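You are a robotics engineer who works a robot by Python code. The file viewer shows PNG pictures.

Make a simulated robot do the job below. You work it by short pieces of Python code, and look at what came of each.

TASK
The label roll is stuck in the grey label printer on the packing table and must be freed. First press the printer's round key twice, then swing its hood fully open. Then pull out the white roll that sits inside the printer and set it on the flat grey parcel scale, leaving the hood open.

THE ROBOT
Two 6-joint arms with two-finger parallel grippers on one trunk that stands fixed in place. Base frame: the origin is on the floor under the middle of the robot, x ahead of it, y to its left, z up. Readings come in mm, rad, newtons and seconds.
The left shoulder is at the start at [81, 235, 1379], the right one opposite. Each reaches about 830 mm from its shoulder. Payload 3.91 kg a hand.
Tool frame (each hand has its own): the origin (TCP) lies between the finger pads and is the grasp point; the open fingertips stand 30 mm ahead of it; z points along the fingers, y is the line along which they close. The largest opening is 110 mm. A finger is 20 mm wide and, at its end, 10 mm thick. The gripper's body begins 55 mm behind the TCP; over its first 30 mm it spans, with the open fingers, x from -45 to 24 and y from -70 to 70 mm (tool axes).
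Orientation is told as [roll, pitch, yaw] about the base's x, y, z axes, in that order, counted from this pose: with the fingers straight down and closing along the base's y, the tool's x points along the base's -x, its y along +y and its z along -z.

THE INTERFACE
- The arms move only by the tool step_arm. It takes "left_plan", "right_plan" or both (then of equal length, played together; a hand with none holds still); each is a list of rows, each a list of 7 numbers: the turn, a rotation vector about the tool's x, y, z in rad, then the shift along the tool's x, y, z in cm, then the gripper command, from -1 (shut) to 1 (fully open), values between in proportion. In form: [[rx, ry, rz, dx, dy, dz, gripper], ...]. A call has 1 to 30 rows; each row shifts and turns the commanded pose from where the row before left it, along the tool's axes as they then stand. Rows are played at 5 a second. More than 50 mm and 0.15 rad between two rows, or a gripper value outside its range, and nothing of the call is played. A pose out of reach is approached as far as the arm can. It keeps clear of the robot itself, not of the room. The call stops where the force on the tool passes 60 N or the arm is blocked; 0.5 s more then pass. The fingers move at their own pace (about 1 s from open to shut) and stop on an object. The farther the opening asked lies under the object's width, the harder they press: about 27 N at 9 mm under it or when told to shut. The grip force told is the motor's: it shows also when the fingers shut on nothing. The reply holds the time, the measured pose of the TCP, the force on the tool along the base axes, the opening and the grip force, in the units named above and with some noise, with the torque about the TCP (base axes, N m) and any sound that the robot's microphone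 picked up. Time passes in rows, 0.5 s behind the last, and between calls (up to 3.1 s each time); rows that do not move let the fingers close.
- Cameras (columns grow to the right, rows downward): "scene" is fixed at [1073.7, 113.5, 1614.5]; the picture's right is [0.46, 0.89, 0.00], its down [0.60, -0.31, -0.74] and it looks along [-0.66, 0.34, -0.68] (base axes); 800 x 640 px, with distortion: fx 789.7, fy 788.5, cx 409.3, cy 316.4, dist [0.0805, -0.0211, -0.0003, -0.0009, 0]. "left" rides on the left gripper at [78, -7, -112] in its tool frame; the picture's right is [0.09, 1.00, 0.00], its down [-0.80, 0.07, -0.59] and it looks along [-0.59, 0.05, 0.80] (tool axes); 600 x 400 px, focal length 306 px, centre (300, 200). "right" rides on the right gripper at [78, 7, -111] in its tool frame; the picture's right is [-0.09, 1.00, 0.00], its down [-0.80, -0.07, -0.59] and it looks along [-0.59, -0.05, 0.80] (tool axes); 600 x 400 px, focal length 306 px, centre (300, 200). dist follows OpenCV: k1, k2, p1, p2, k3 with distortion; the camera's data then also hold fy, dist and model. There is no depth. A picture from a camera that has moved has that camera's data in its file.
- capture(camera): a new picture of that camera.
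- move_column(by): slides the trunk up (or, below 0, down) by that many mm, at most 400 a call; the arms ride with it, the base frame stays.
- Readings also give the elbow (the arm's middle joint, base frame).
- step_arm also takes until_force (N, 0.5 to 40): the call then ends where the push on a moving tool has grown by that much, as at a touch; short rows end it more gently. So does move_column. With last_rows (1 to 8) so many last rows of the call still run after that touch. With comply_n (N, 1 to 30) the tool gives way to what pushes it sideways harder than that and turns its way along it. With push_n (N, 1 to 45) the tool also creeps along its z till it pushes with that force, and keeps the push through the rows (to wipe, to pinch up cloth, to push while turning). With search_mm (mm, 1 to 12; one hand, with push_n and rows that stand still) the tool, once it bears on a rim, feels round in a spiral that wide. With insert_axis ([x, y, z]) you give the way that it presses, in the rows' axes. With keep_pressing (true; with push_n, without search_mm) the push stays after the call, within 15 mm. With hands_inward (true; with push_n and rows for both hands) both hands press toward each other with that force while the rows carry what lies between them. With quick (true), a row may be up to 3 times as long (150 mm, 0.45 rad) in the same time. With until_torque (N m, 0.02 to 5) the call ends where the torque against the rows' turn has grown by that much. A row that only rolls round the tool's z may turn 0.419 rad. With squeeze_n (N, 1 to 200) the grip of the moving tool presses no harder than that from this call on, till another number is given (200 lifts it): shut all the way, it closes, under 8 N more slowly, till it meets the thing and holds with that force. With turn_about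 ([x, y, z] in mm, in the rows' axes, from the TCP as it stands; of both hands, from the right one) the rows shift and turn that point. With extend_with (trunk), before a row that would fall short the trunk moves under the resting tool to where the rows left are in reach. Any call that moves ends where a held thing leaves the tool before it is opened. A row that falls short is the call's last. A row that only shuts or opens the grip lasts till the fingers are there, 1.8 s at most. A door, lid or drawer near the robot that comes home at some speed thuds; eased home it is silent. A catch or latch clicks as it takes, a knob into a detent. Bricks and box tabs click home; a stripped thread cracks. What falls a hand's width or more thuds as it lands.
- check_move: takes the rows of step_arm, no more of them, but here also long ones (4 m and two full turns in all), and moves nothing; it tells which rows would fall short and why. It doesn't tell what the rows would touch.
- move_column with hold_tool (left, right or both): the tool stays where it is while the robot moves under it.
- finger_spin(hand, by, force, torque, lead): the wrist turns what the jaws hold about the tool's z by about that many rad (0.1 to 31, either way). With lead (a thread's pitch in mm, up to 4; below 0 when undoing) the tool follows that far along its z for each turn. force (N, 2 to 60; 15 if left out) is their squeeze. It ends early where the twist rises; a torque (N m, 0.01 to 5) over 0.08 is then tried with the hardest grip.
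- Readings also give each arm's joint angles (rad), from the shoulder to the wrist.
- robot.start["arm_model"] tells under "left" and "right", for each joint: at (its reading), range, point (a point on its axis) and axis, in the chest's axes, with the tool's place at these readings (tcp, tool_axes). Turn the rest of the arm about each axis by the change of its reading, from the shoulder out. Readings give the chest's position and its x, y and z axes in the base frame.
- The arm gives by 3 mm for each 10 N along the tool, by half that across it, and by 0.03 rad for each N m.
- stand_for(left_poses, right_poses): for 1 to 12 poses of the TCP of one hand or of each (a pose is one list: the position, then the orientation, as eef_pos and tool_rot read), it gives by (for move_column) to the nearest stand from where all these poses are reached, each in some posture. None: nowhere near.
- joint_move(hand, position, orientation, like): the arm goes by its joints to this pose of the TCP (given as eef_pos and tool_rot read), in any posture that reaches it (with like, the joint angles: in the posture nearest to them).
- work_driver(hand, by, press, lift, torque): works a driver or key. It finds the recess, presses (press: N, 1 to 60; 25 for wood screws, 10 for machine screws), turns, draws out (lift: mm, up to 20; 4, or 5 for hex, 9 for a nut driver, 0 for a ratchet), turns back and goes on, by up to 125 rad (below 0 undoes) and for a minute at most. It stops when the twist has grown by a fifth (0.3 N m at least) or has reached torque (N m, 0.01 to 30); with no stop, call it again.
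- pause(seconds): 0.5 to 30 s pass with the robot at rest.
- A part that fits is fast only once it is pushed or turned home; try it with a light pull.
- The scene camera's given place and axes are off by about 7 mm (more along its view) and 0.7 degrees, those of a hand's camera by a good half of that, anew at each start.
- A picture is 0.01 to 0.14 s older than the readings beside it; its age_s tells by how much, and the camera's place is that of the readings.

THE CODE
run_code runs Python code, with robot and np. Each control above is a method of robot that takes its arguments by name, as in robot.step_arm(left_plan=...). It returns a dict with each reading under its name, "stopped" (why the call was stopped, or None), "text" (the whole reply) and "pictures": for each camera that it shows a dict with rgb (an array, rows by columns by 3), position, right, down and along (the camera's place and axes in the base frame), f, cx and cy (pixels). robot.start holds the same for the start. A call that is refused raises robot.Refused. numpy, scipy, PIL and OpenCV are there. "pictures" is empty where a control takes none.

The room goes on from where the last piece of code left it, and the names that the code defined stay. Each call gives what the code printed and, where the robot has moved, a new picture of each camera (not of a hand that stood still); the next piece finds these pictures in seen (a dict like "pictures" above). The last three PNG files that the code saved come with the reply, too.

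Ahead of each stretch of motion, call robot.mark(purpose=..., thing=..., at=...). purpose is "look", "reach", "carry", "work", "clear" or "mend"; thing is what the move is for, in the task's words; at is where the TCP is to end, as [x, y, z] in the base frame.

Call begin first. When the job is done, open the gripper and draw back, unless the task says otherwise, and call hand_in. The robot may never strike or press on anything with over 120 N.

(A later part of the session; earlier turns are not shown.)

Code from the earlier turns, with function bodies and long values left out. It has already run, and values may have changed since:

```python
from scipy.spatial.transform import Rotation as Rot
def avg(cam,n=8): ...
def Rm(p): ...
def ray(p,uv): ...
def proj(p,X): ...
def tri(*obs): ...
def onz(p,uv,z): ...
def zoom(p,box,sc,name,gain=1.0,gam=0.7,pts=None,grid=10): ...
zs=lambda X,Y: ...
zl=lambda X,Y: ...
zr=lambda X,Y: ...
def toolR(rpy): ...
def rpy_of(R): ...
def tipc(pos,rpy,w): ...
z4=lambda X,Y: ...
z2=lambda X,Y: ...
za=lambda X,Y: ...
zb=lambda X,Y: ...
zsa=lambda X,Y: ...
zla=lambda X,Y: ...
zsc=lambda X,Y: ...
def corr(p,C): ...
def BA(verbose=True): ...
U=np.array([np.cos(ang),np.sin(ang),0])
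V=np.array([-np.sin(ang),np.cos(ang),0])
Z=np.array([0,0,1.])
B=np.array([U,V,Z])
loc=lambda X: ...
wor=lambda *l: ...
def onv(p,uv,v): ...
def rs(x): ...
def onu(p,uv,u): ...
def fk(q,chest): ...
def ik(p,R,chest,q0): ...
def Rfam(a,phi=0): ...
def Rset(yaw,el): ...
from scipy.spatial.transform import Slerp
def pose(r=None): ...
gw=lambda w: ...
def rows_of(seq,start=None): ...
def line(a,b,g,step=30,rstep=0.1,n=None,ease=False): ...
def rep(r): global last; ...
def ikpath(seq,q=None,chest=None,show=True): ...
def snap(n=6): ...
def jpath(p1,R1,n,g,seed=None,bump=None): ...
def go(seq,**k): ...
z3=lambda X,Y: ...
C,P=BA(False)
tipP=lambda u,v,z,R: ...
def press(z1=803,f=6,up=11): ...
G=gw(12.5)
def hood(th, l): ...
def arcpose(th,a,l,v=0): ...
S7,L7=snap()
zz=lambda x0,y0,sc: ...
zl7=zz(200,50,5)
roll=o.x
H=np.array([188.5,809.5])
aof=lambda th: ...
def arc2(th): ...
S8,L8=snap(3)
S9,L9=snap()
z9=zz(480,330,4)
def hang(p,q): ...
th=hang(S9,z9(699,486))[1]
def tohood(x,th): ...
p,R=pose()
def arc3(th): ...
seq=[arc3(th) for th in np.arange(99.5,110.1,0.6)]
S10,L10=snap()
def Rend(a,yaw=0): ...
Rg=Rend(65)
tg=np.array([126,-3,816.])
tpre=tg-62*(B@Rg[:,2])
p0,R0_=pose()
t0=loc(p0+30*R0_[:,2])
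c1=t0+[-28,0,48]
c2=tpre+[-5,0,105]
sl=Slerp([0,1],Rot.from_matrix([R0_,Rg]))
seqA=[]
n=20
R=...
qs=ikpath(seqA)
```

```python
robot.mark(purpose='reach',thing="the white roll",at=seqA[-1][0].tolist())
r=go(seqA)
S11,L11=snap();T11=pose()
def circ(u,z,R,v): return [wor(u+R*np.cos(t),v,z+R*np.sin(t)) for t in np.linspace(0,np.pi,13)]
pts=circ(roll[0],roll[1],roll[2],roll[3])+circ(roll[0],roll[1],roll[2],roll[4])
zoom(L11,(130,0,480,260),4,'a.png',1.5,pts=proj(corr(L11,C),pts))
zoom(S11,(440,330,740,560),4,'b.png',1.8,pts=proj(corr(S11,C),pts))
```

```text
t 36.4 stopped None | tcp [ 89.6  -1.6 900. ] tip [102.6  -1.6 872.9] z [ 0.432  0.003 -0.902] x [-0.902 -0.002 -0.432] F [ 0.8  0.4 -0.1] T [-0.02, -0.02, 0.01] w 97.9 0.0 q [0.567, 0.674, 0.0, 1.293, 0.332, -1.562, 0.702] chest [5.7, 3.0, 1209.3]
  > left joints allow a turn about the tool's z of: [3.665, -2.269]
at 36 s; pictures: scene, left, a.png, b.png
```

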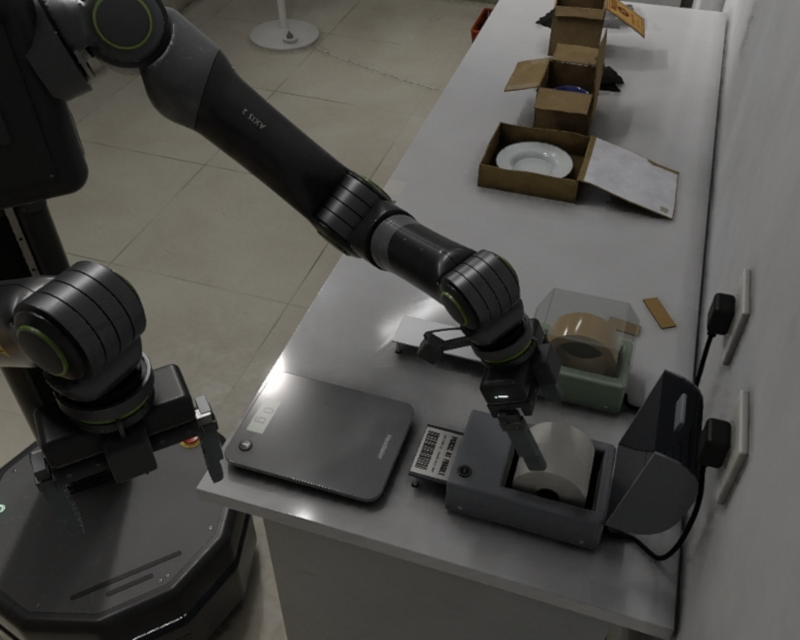

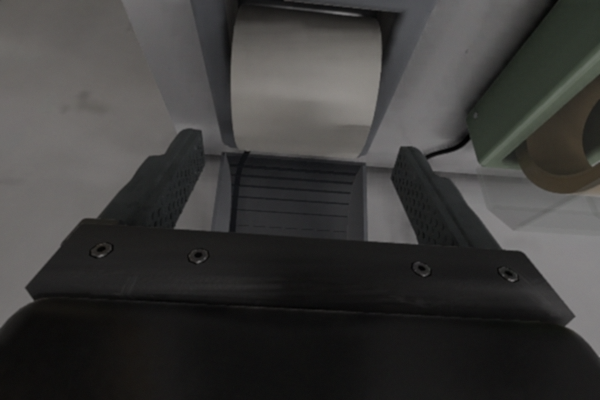

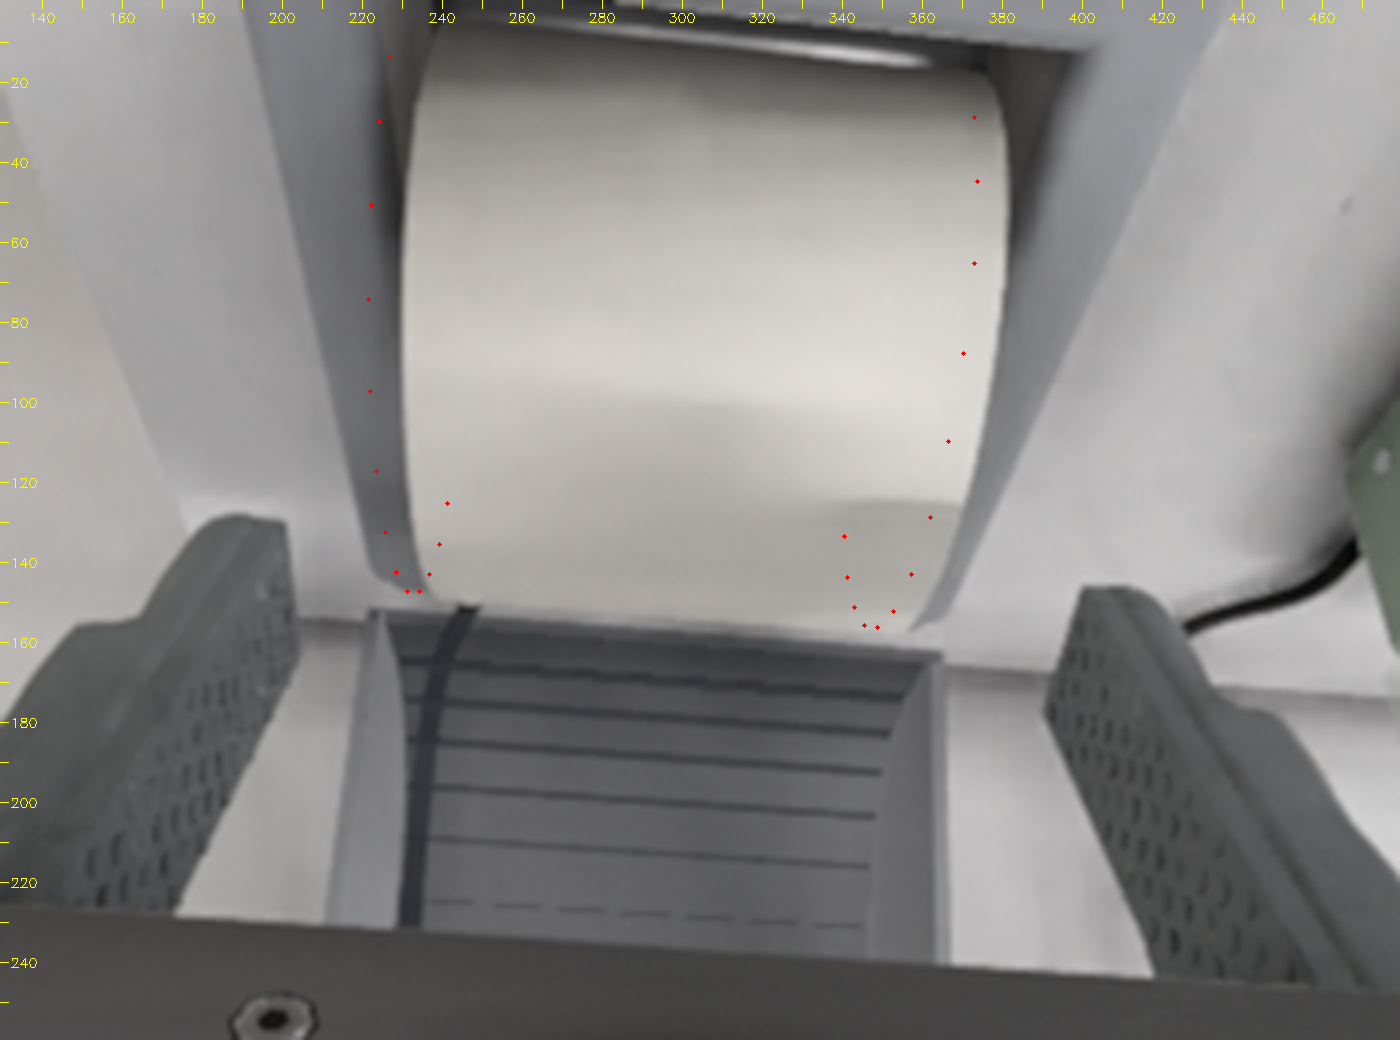

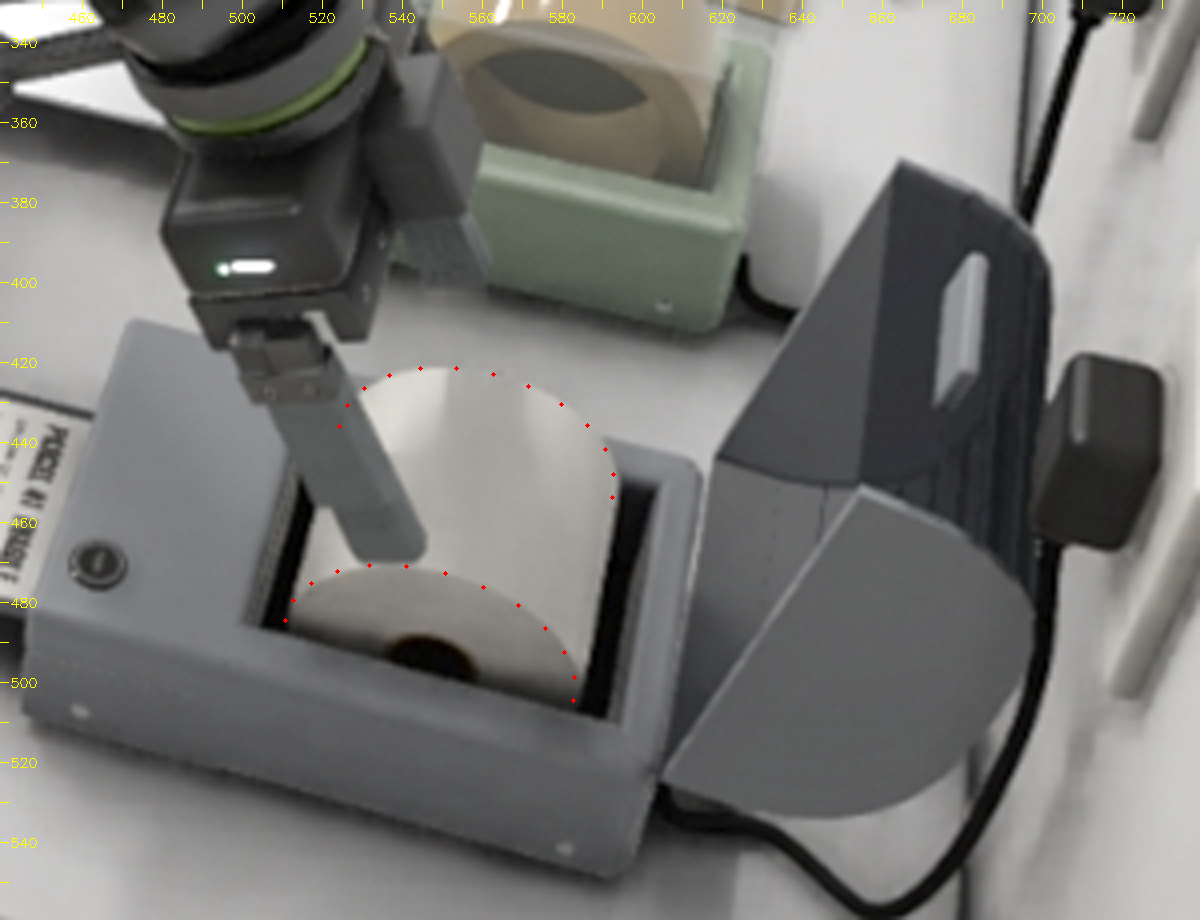

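```python
tg=np.array([125.5,0,815.5])
robot.mark(purpose='reach',thing="the white roll",at=tipP(*tg,Rg).tolist())
seq=line(pose(),(tipP(*tg,Rg),Rg),gw(98),n=7,ease=True)
seq+=[(seq[-1][0],Rg,-1)]
r=go(seq)
Sg,Lg=snap(3);Tg=pose()
if not r['stopped'] and 70<r['left_gripper_width']<86:
    p,R=pose()
    robot.mark(purpose='work',thing="the white roll (pull it out)",at=(p+20*Z).tolist())
    r=go(line((p,R),(p+20*Z,R),-1,n=6),until_force=22)
S12,L12=snap();T12=pose()
zoom(L12,(130,0,480,260),3,'a.png',1.5)
zoom(S12,(440,330,740,560),4,'b.png',1.8)
zoom(Sg,(440,330,740,560),4,'c.png',1.8)
```

```text
t 39.3 stopped None | tcp [112.7  -0.3 845.7] tip [125.3  -0.3 818.5] z [ 0.42  -0.    -0.908] x [-0.908  0.004 -0.42 ] F [0.7 2.4 1.1] T [0.1, -0.01, -0.06] w 79.2 26.9 q [0.606, 0.628, 0.0, 1.04, 0.304, -1.361, 0.627] chest [5.3, 3.2, 1209.4]
  > left joints allow a turn about the tool's z of: [3.491, -2.269]
t 41.0 stopped None | tcp [113.8  -3.1 865.7] tip [126.3  -3.1 838.4] z [ 0.415  0.    -0.91 ] x [-0.91   0.006 -0.415] F [ 0.1  0.4 -2.9] T [-0.02, 0.02, 0.04] w 79.2 27.0 q [0.613, 0.649, 0.0, 1.089, 0.321, -1.419, 0.632] chest [6.4, 3.8, 1208.6]
  > left joints allow a turn about the tool's z of: [3.491, -2.269]
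at 41 s; pictures: scene, left, a.png, b.png, c.png
```

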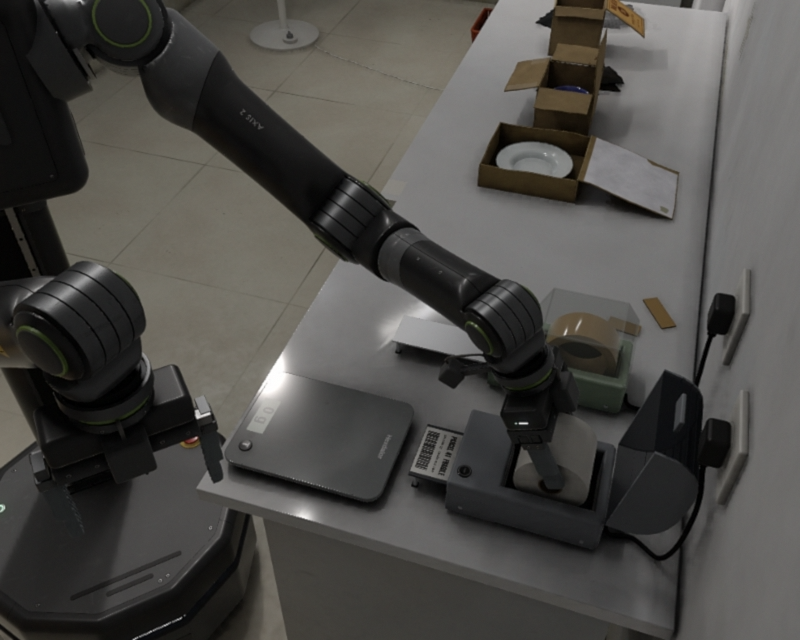

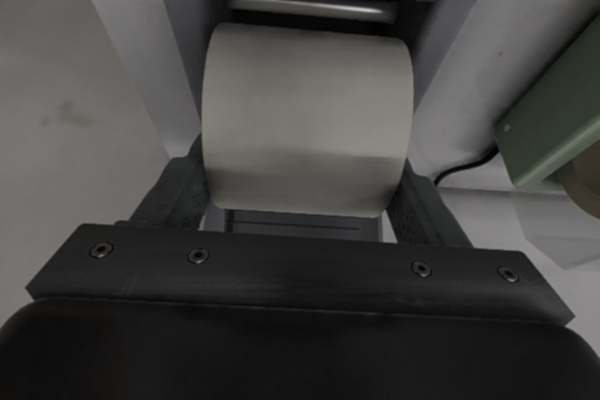

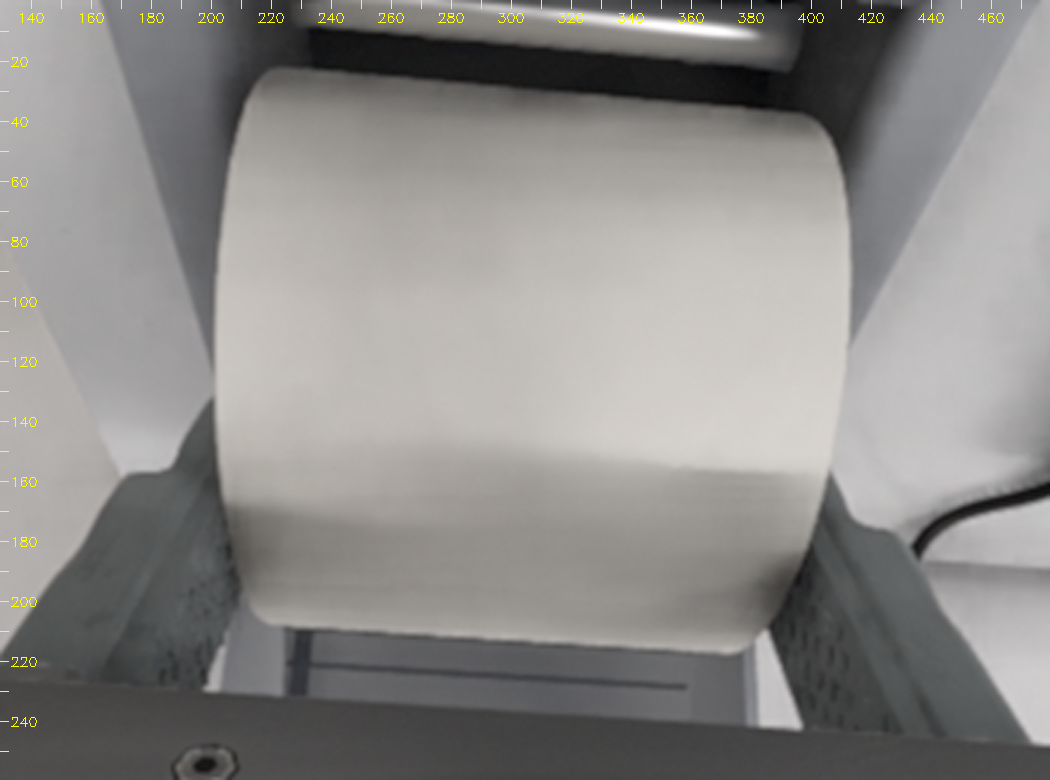

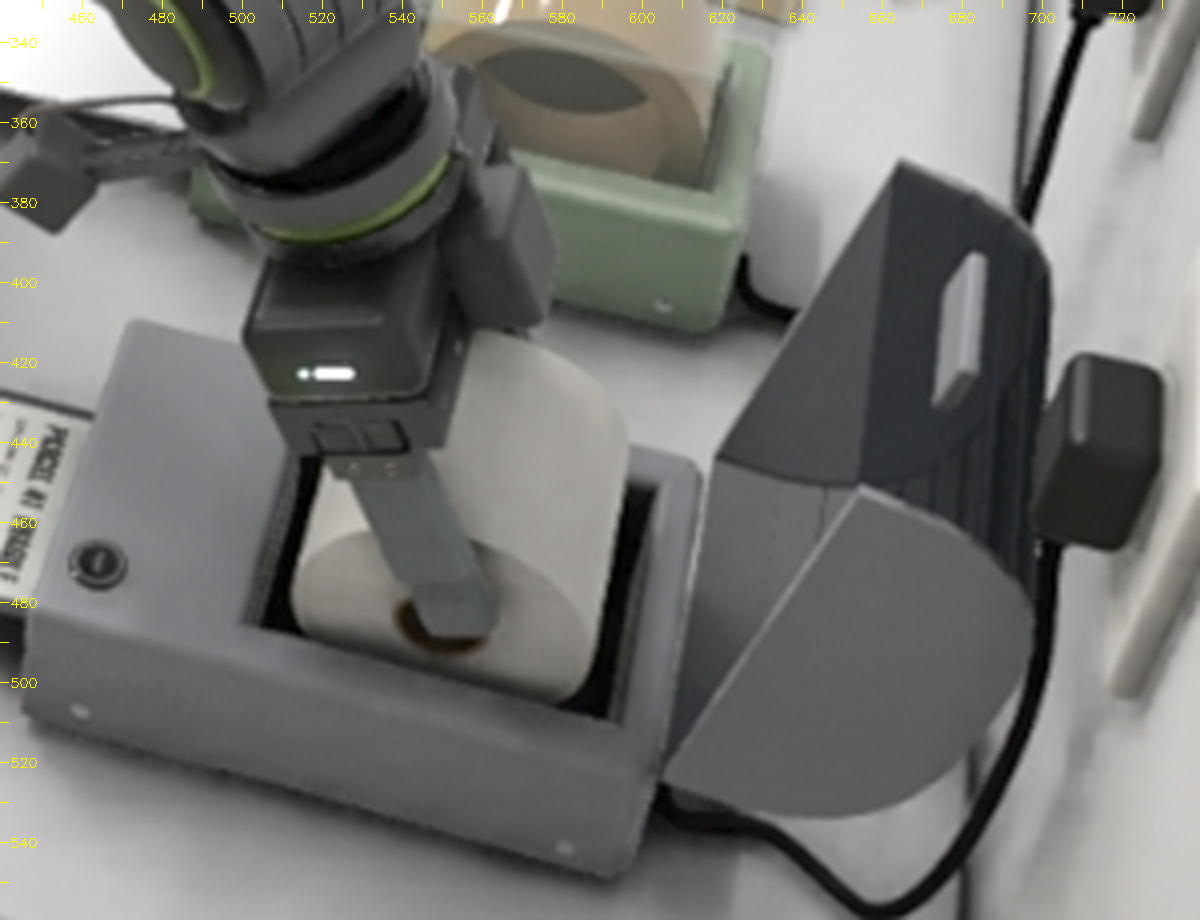

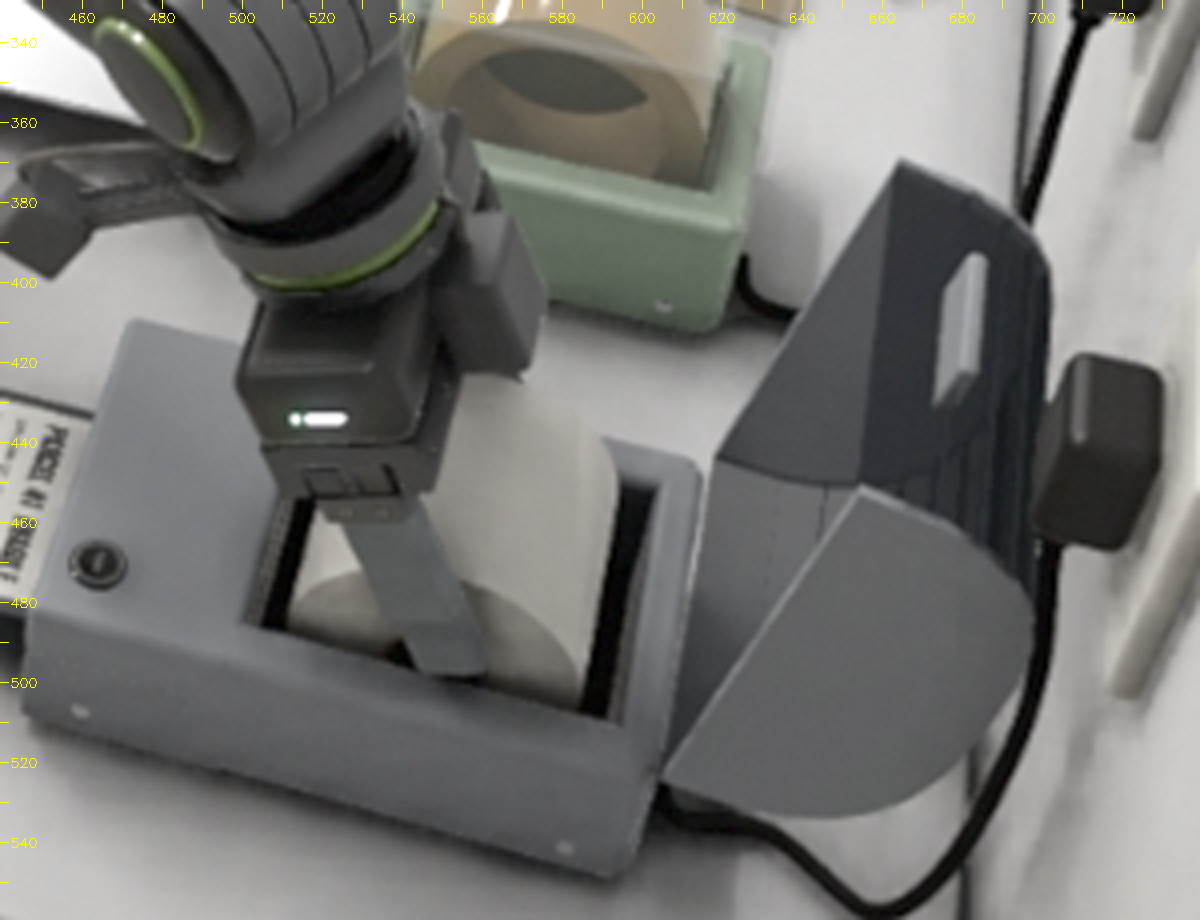

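```python
from scipy.interpolate import PchipInterpolator
Rp=Rend(57)
p0,R0_=pose();t0=loc(p0+30*R0_[:,2])
W=np.array([t0,[123,-3,866],[100,-3,888],[40,-4,893],[-50,-6,886],[-135,-8,866],[-168,-9,848],[-173,-9,835]])
d=np.r_[0,np.cumsum(np.linalg.norm(np.diff(W,axis=0),axis=1))];sp=PchipInterpolator(d/d[-1],W)
sl=Slerp([0,1],Rot.from_matrix([R0_,Rp]));seq=[];n=20
for t in np.arange(1,n+1)/n:
    tt=0.3*t+0.7*(3*t*t-2*t**3);R=sl(np.clip((tt-0.1)/0.55,0,1)).as_matrix()
    seq.append((tipP(*sp(tt),R),R,-1))
qs=ikpath(seq,show=False);print(qs.min(0),qs.max(0))
robot.mark(purpose='carry',thing="the white roll (onto the parcel scale)",at=tipP(-173,-9,825,Rp).tolist())
r=go(seq)
if not r['stopped']:
    r=go(line(pose(),(tipP(-173,-9,818,Rp),Rp),-1,step=1.3),until_force=3)
S13,L13=snap();T13=pose()
zoom(S13,(190,300,450,530),4,'a.png',1.4)
```

```text
[ 0.029  0.064  0.     1.053 -0.346 -1.905  0.618] [ 0.641  0.679  0.     2.21   0.342 -1.419  0.857]
t 45.5 stopped None | tcp [-190.6   -5.2  856.5] tip [-174.2   -5.1  831.4] z [ 0.546  0.004 -0.838] x [-0.838 -0.006 -0.546] F [-0.5 -0.5 -3.5] T [-0.01, 0.04, 0.01] w 79.2 27.5 q [0.012, 0.054, 0.0, 2.204, -0.36, -1.778, 0.648] chest [5.3, 1.0, 1208.1]
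  > left joints allow a turn about the tool's z of: [3.665, -2.269]
t 47.6 stopped stopped in row 8 (left hand): the force on the tool changed by as much as was asked; the commanded pose now lies on the row's line, as far along as the tool got | tcp [-189.4   -9.3  849.4] tip [-173.    -9.4  824.3] z [ 0.547 -0.004 -0.837] x [-0.837  0.001 -0.547] F [-0.4  0.6 -3.6] T [-0.01, 0.02, -0.02] w 79.2 26.8 q [0.005, 0.049, 0.0, 2.183, -0.358, -1.744, 0.649] chest [5.4, 1.0, 1208.1]
  > left joints allow a turn about the tool's z of: [3.665, -2.269]
  > stopped in row 8 (left hand): the force on the tool changed by as much as was asked; the commanded pose now lies on the row's line, as far along as the tool got
at 48 s; pictures: scene, left, a.png
```

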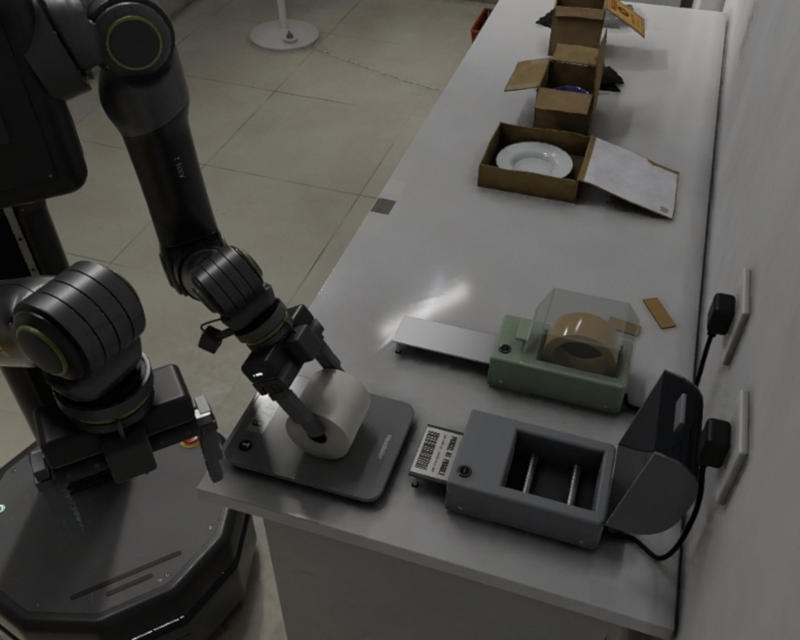

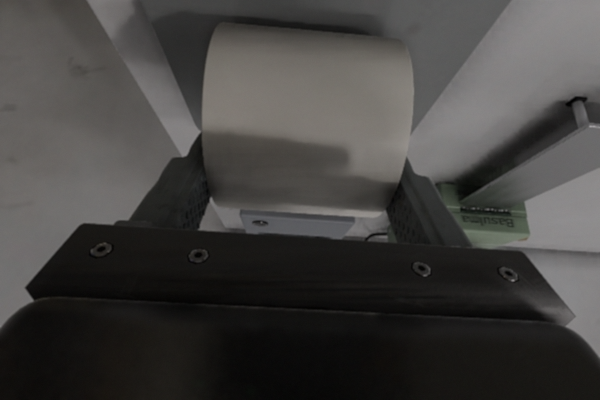

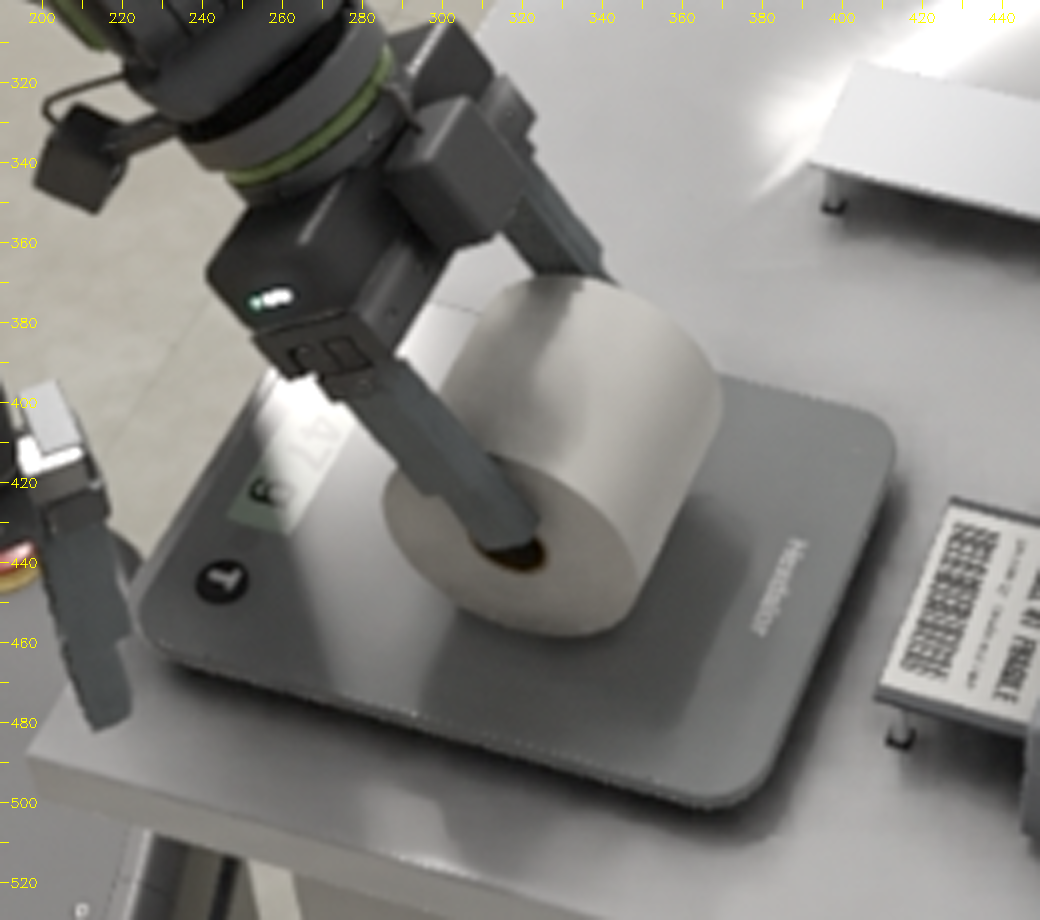

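```python
p,R=pose();p1=p-0.7*Z
robot.mark(purpose='clear',thing="the white roll",at=p1.tolist())
r=go([(p1,R,-1),(p1,R,-1),(p1,R,gw(100)),(p1,R,gw(100))])
S14,L14=snap()
r=robot.pause(seconds=1.5);rep(r)
S15,L15=snap()
zoom(S14,(220,340,420,510),5,'a.png',1.2);zoom(S15,(220,340,420,510),5,'b.png',1.2)
def edge(p):
    g=p['rgb'].mean(2);out=[]
    for y in(410,420,430,440):
        row=g[y,345:385];d=-np.diff(row);i=d.argmax();w=d[max(i-2,0):i+3].clip(0);out.append(345+max(i-2,0)+(w*np.arange(len(w))).sum()/w.sum())
    return np.round(out,2)
print(edge(S13),edge(S14),edge(S15))
```

```text
t 49.4 stopped None | tcp [-190.2  -10.   848. ] tip [-173.6  -10.1  823. ] z [ 0.551 -0.002 -0.835] x [-0.835  0.002 -0.551] F [ 0.1  0.4 -0.3] T [0.01, -0.02, -0.03] w 100.0 0.0 q [0.0, 0.044, 0.0, 2.182, -0.361, -1.733, 0.648] chest [5.0, 0.7, 1208.1]
  > left_mean force: [0.16, 0.06, -0.07]
  > right_mean force: [-0.06, 0.12, 0.07]
  > left joints allow a turn about the tool's z of: [3.665, -2.269]
t 50.9 stopped None | tcp [-190.3  -10.   848. ] tip [-173.8  -10.2  823. ] z [ 0.551 -0.004 -0.835] x [-0.835  0.002 -0.551] F [ 0.2  0.4 -0.2] T [-0.01, 0.02, 0.0] w 100.0 0.0 q [0.0, 0.044, 0.0, 2.182, -0.361, -1.733, 0.648] chest [5.0, 0.7, 1208.1]
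  > left_mean force: [0.03, -0.12, 0.05]
  > right_mean force: [-0.1, 0.23, 0.28]
[366.65 361.85 357.09 352.5 ] [364.33 359.36 354.84 349.98] [364.28 359.37 354.84 350.  ]
at 51 s; pictures: scene, left, a.png, b.png
```

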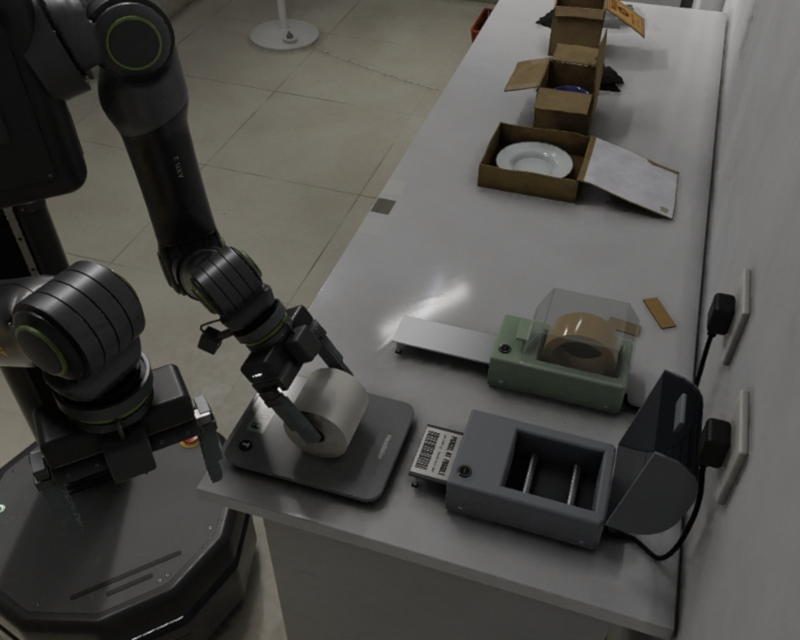

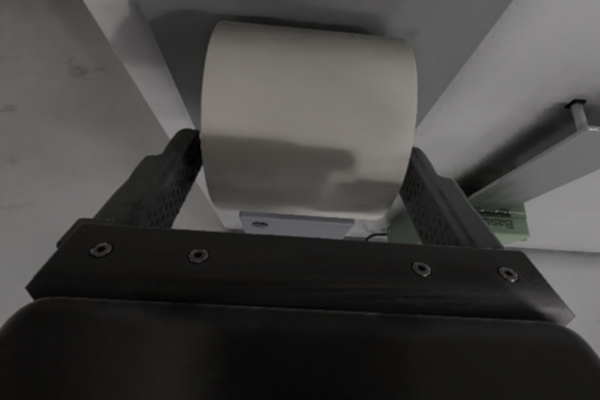

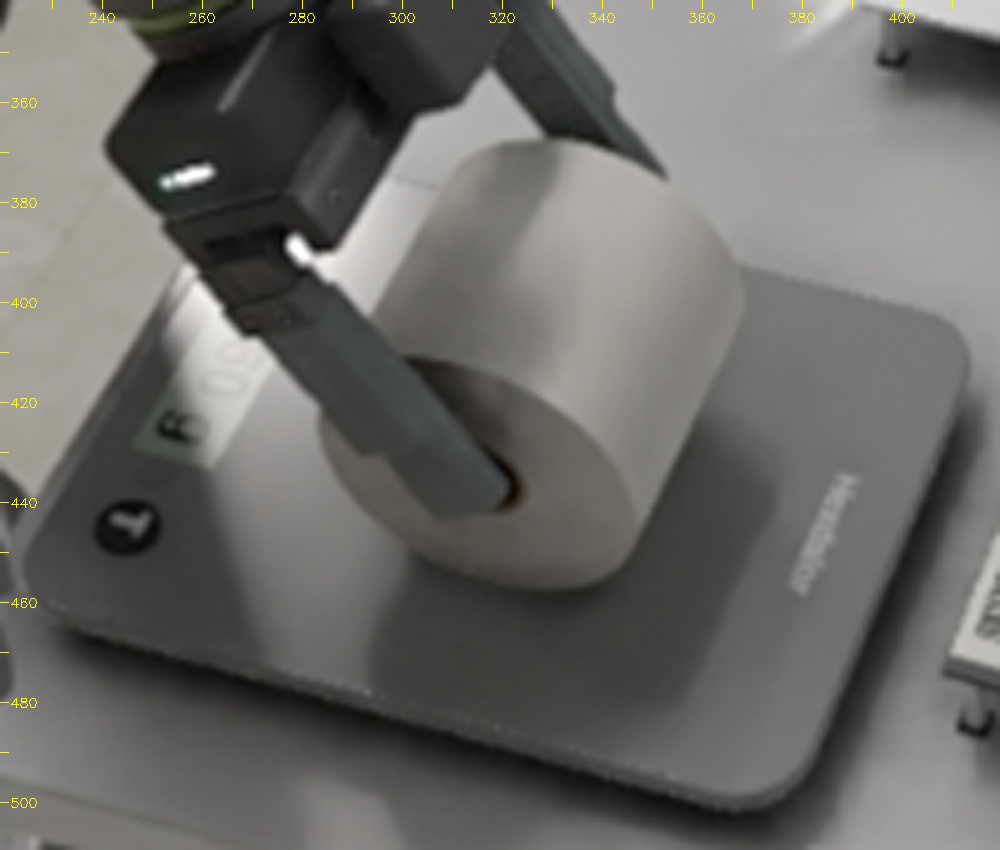

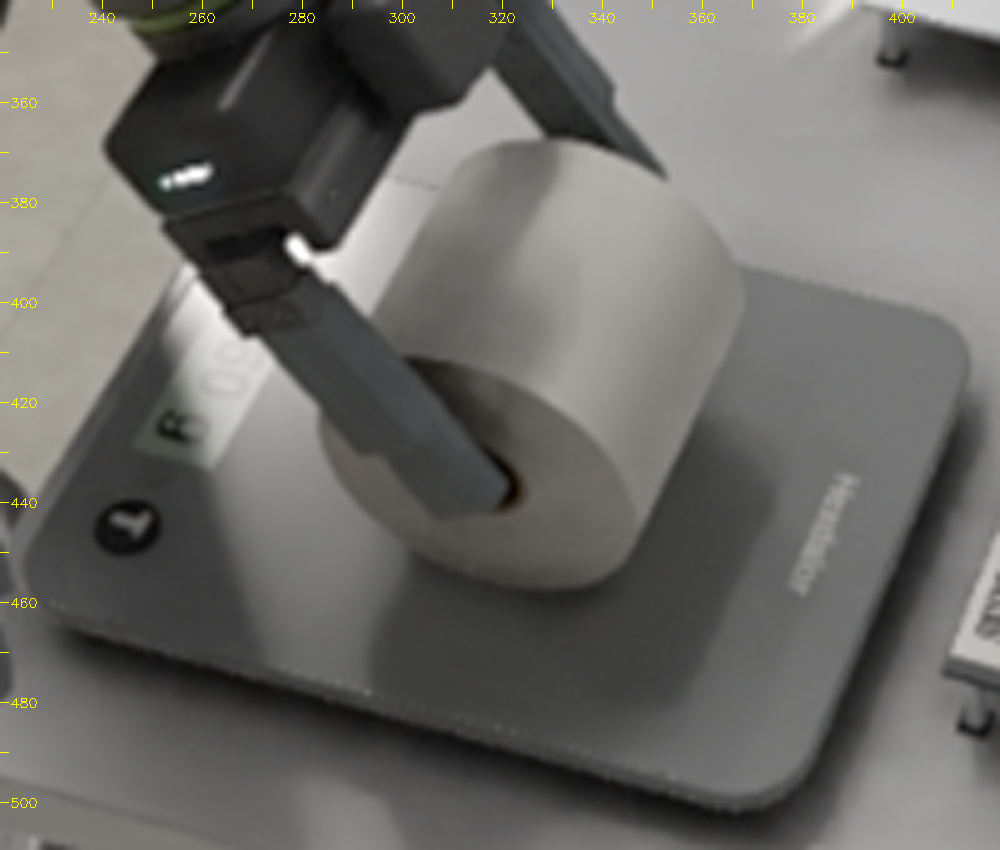

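```python
p0,R0_=pose();t0=loc(p0+30*R0_[:,2]);Re=Rend(42,-10)
W=np.array([t0,[-175,-10,865],[-172,0,915],[-165,25,965]])
d=np.r_[0,np.cumsum(np.linalg.norm(np.diff(W,axis=0),axis=1))];sp=PchipInterpolator(d/d[-1],W)
sl=Slerp([0,1],Rot.from_matrix([R0_,Re]));seq=[];n=10
for t in np.arange(1,n+1)/n:
    tt=0.4*t+0.6*(3*t*t-2*t**3);R=sl(np.clip((tt-0.2)/0.8,0,1)).as_matrix()
    seq.append((tipP(*sp(tt),R),R,1))
qs=ikpath(seq)
robot.mark(purpose='clear',thing="the white roll",at=seq[-1][0].tolist())
r=go(seq)
S16,L16=snap();print(edge(S15),edge(S16))
zoom(S16,(200,280,780,580),2,'a.png',1.4,grid=0)
zoom(S16,(220,340,420,510),5,'b.png',1.0,grid=0)
```

```text
[-191.  -10.  857.] [ 0.02  0.07  0.    2.19 -0.34 -1.77  0.65] 0.0 elbow [-461.  172.  860.]
[-191.  -10.  869.] [ 0.04  0.08  0.    2.21 -0.34 -1.82  0.64] 0.0 elbow [-454.  168.  861.]
[-192.  -10.  885.] [ 0.06  0.08  0.    2.25 -0.35 -1.86  0.62] 0.0 elbow [-448.  164.  861.]
[-193.   -8.  902.] [ 0.07  0.08  0.    2.3  -0.36 -1.87  0.58] 0.0 elbow [-446.  163.  862.]
[-192.   -4.  921.] [ 0.08  0.1   0.    2.36 -0.36 -1.89  0.55] 0.0 elbow [-439.  165.  863.]
[-192.    2.  938.] [ 0.08  0.13  0.    2.41 -0.34 -1.91  0.53] 0.0 elbow [-430.  171.  864.]
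[-191.    9.  954.] [ 0.09  0.18  0.    2.46 -0.31 -1.93  0.52] 0.0 elbow [-418.  181.  867.]
[-189.   17.  968.] [ 0.09  0.23  0.    2.5  -0.27 -1.95  0.53] 0.0 elbow [-404.  194.  871.]
[-188.   24.  978.] [ 0.1   0.28  0.    2.51 -0.24 -1.95  0.55] 6.3 elbow [-391.  204.  876.]
[-187.   29.  985.] [ 0.1   0.32  0.    2.51 -0.22 -1.96  0.57] 12.1 elbow [-381.  211.  880.]
Traceback (most recent call last):
  File "code29", line 11, in <module>
    r=go(seq)
  File "code12", line 18, in go
    assert 'every row is in reach' in t,t
           ^^^^^^^^^^^^^^^^^^^^^^^^^^^^
AssertionError: left hand would fall short: row 9, 10 (row 9: joint 3 at its end (1 is at the shoulder); short by 10.0 mm and 0.017 rad; the last pose is in reach with the trunk moved by 50.0 mm; with extend_with the robot looks for a place from which the rows are in reach)
at 51 s; pictures: scene
```

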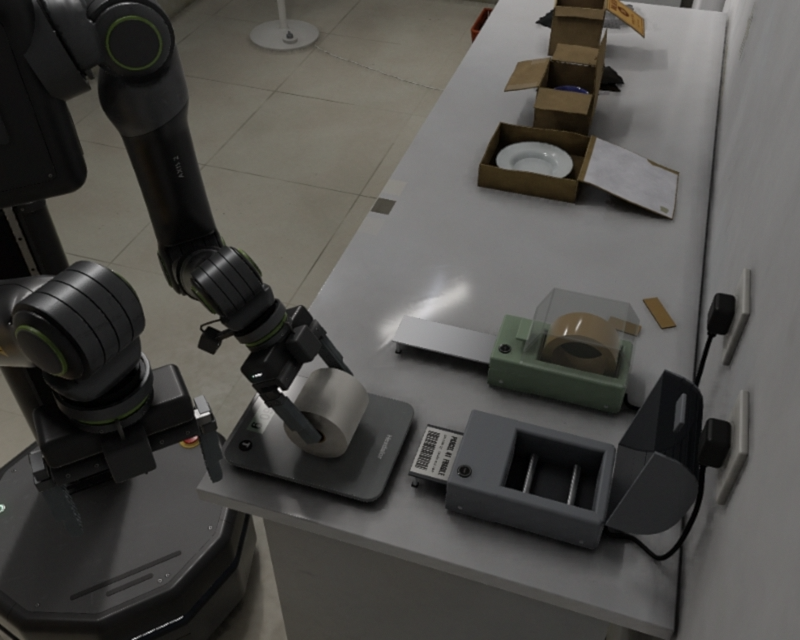

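```python
robot.mark(purpose='clear',thing="the white roll",at=(pose()[0]+170*Z).tolist())
rep(robot.move_column(by=170))
S16,L16=snap();print(edge(S15),edge(S16))
zoom(S16,(200,280,780,580),2,'a.png',1.4,grid=0)
zoom(S16,(220,340,420,510),5,'b.png',1.0,grid=0)
```

```text
t 53.6 stopped None | tcp [-189.    -9.2 1016.9] tip [-172.5   -9.3  991.8] z [ 0.55  -0.003 -0.835] x [-0.835  0.002 -0.55 ] F [0.3 0.4 1.1] T [0.03, -0.01, -0.02] w 100.0 0.0 q [0.0, 0.044, 0.0, 2.183, -0.361, -1.735, 0.648] chest [4.3, 1.6, 1377.6]
[364.28 359.37 354.84 350.  ] [364.38 359.31 354.81 350.  ]
at 54 s; pictures: scene, right, left, a.png, b.png
```

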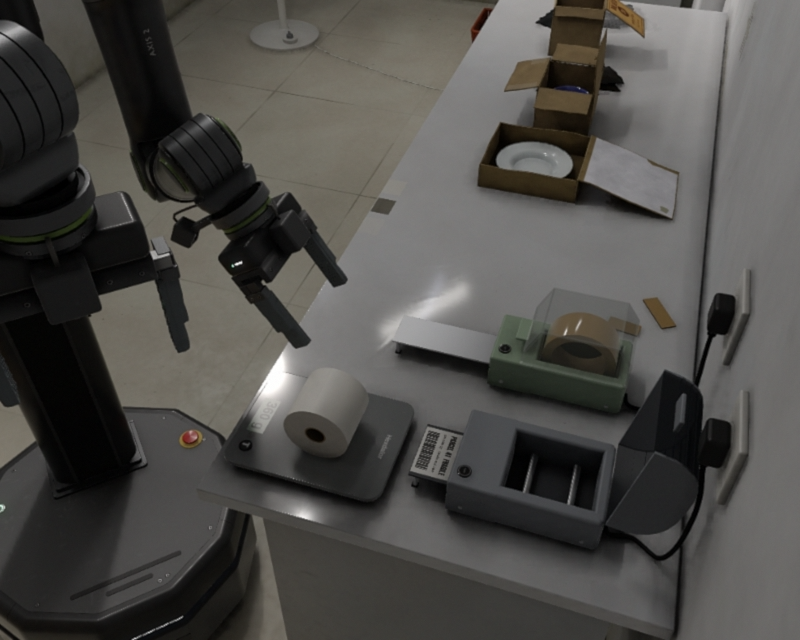

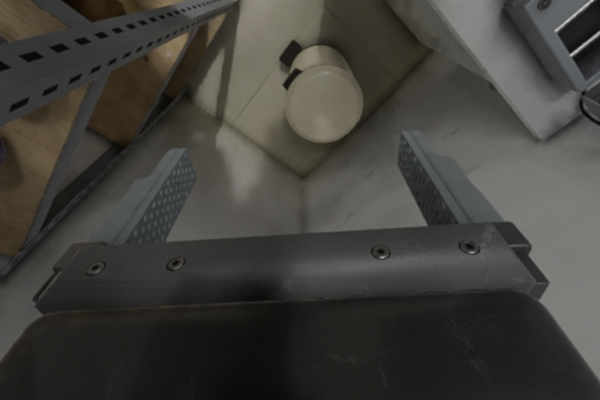

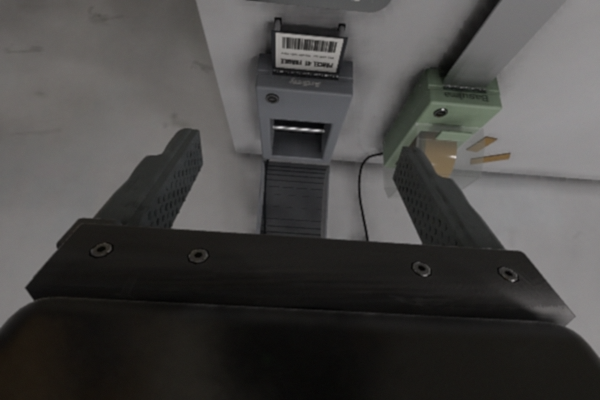

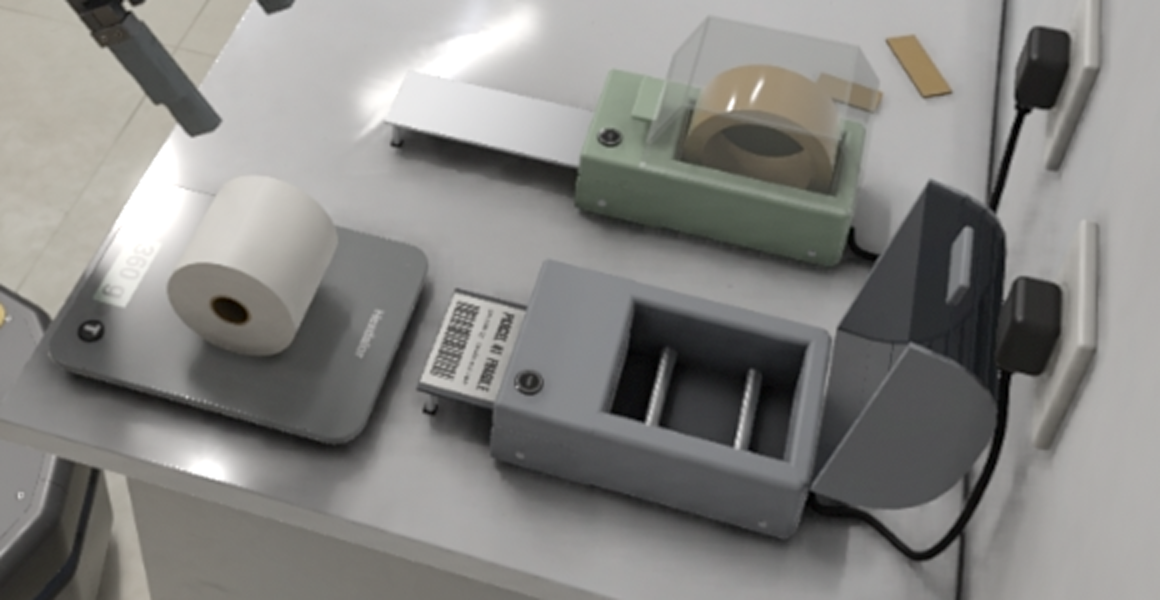

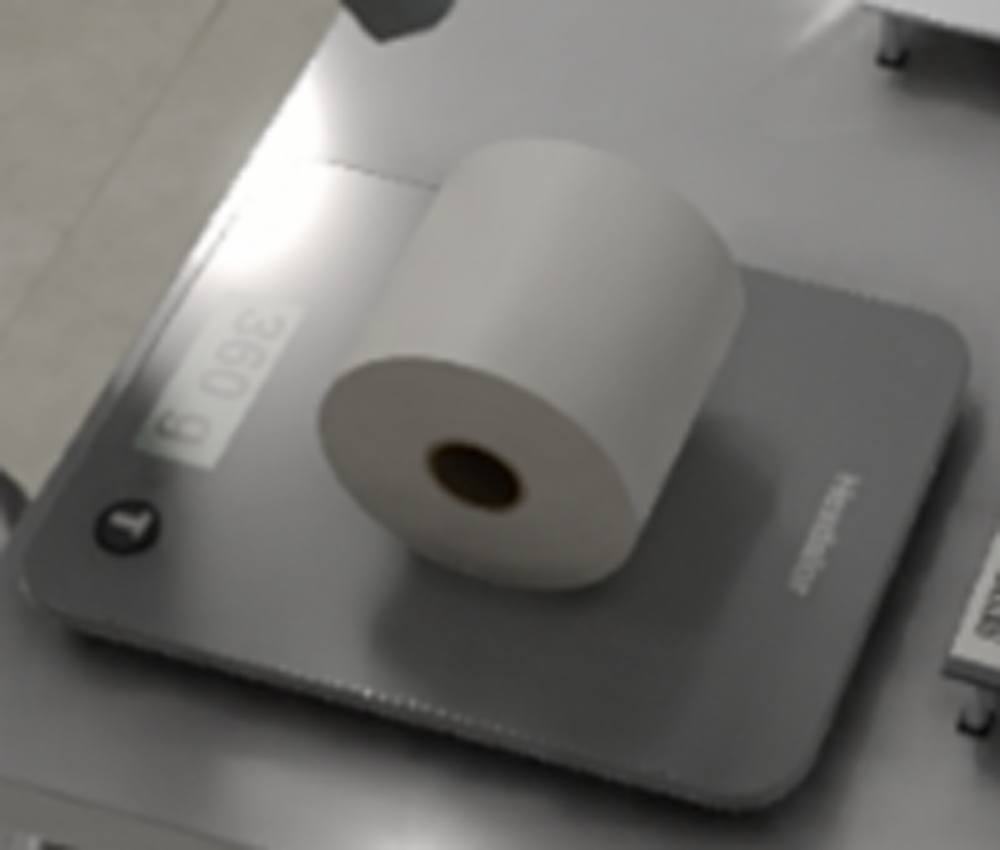

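Request:
hand_in()

```text
Handed in.
```

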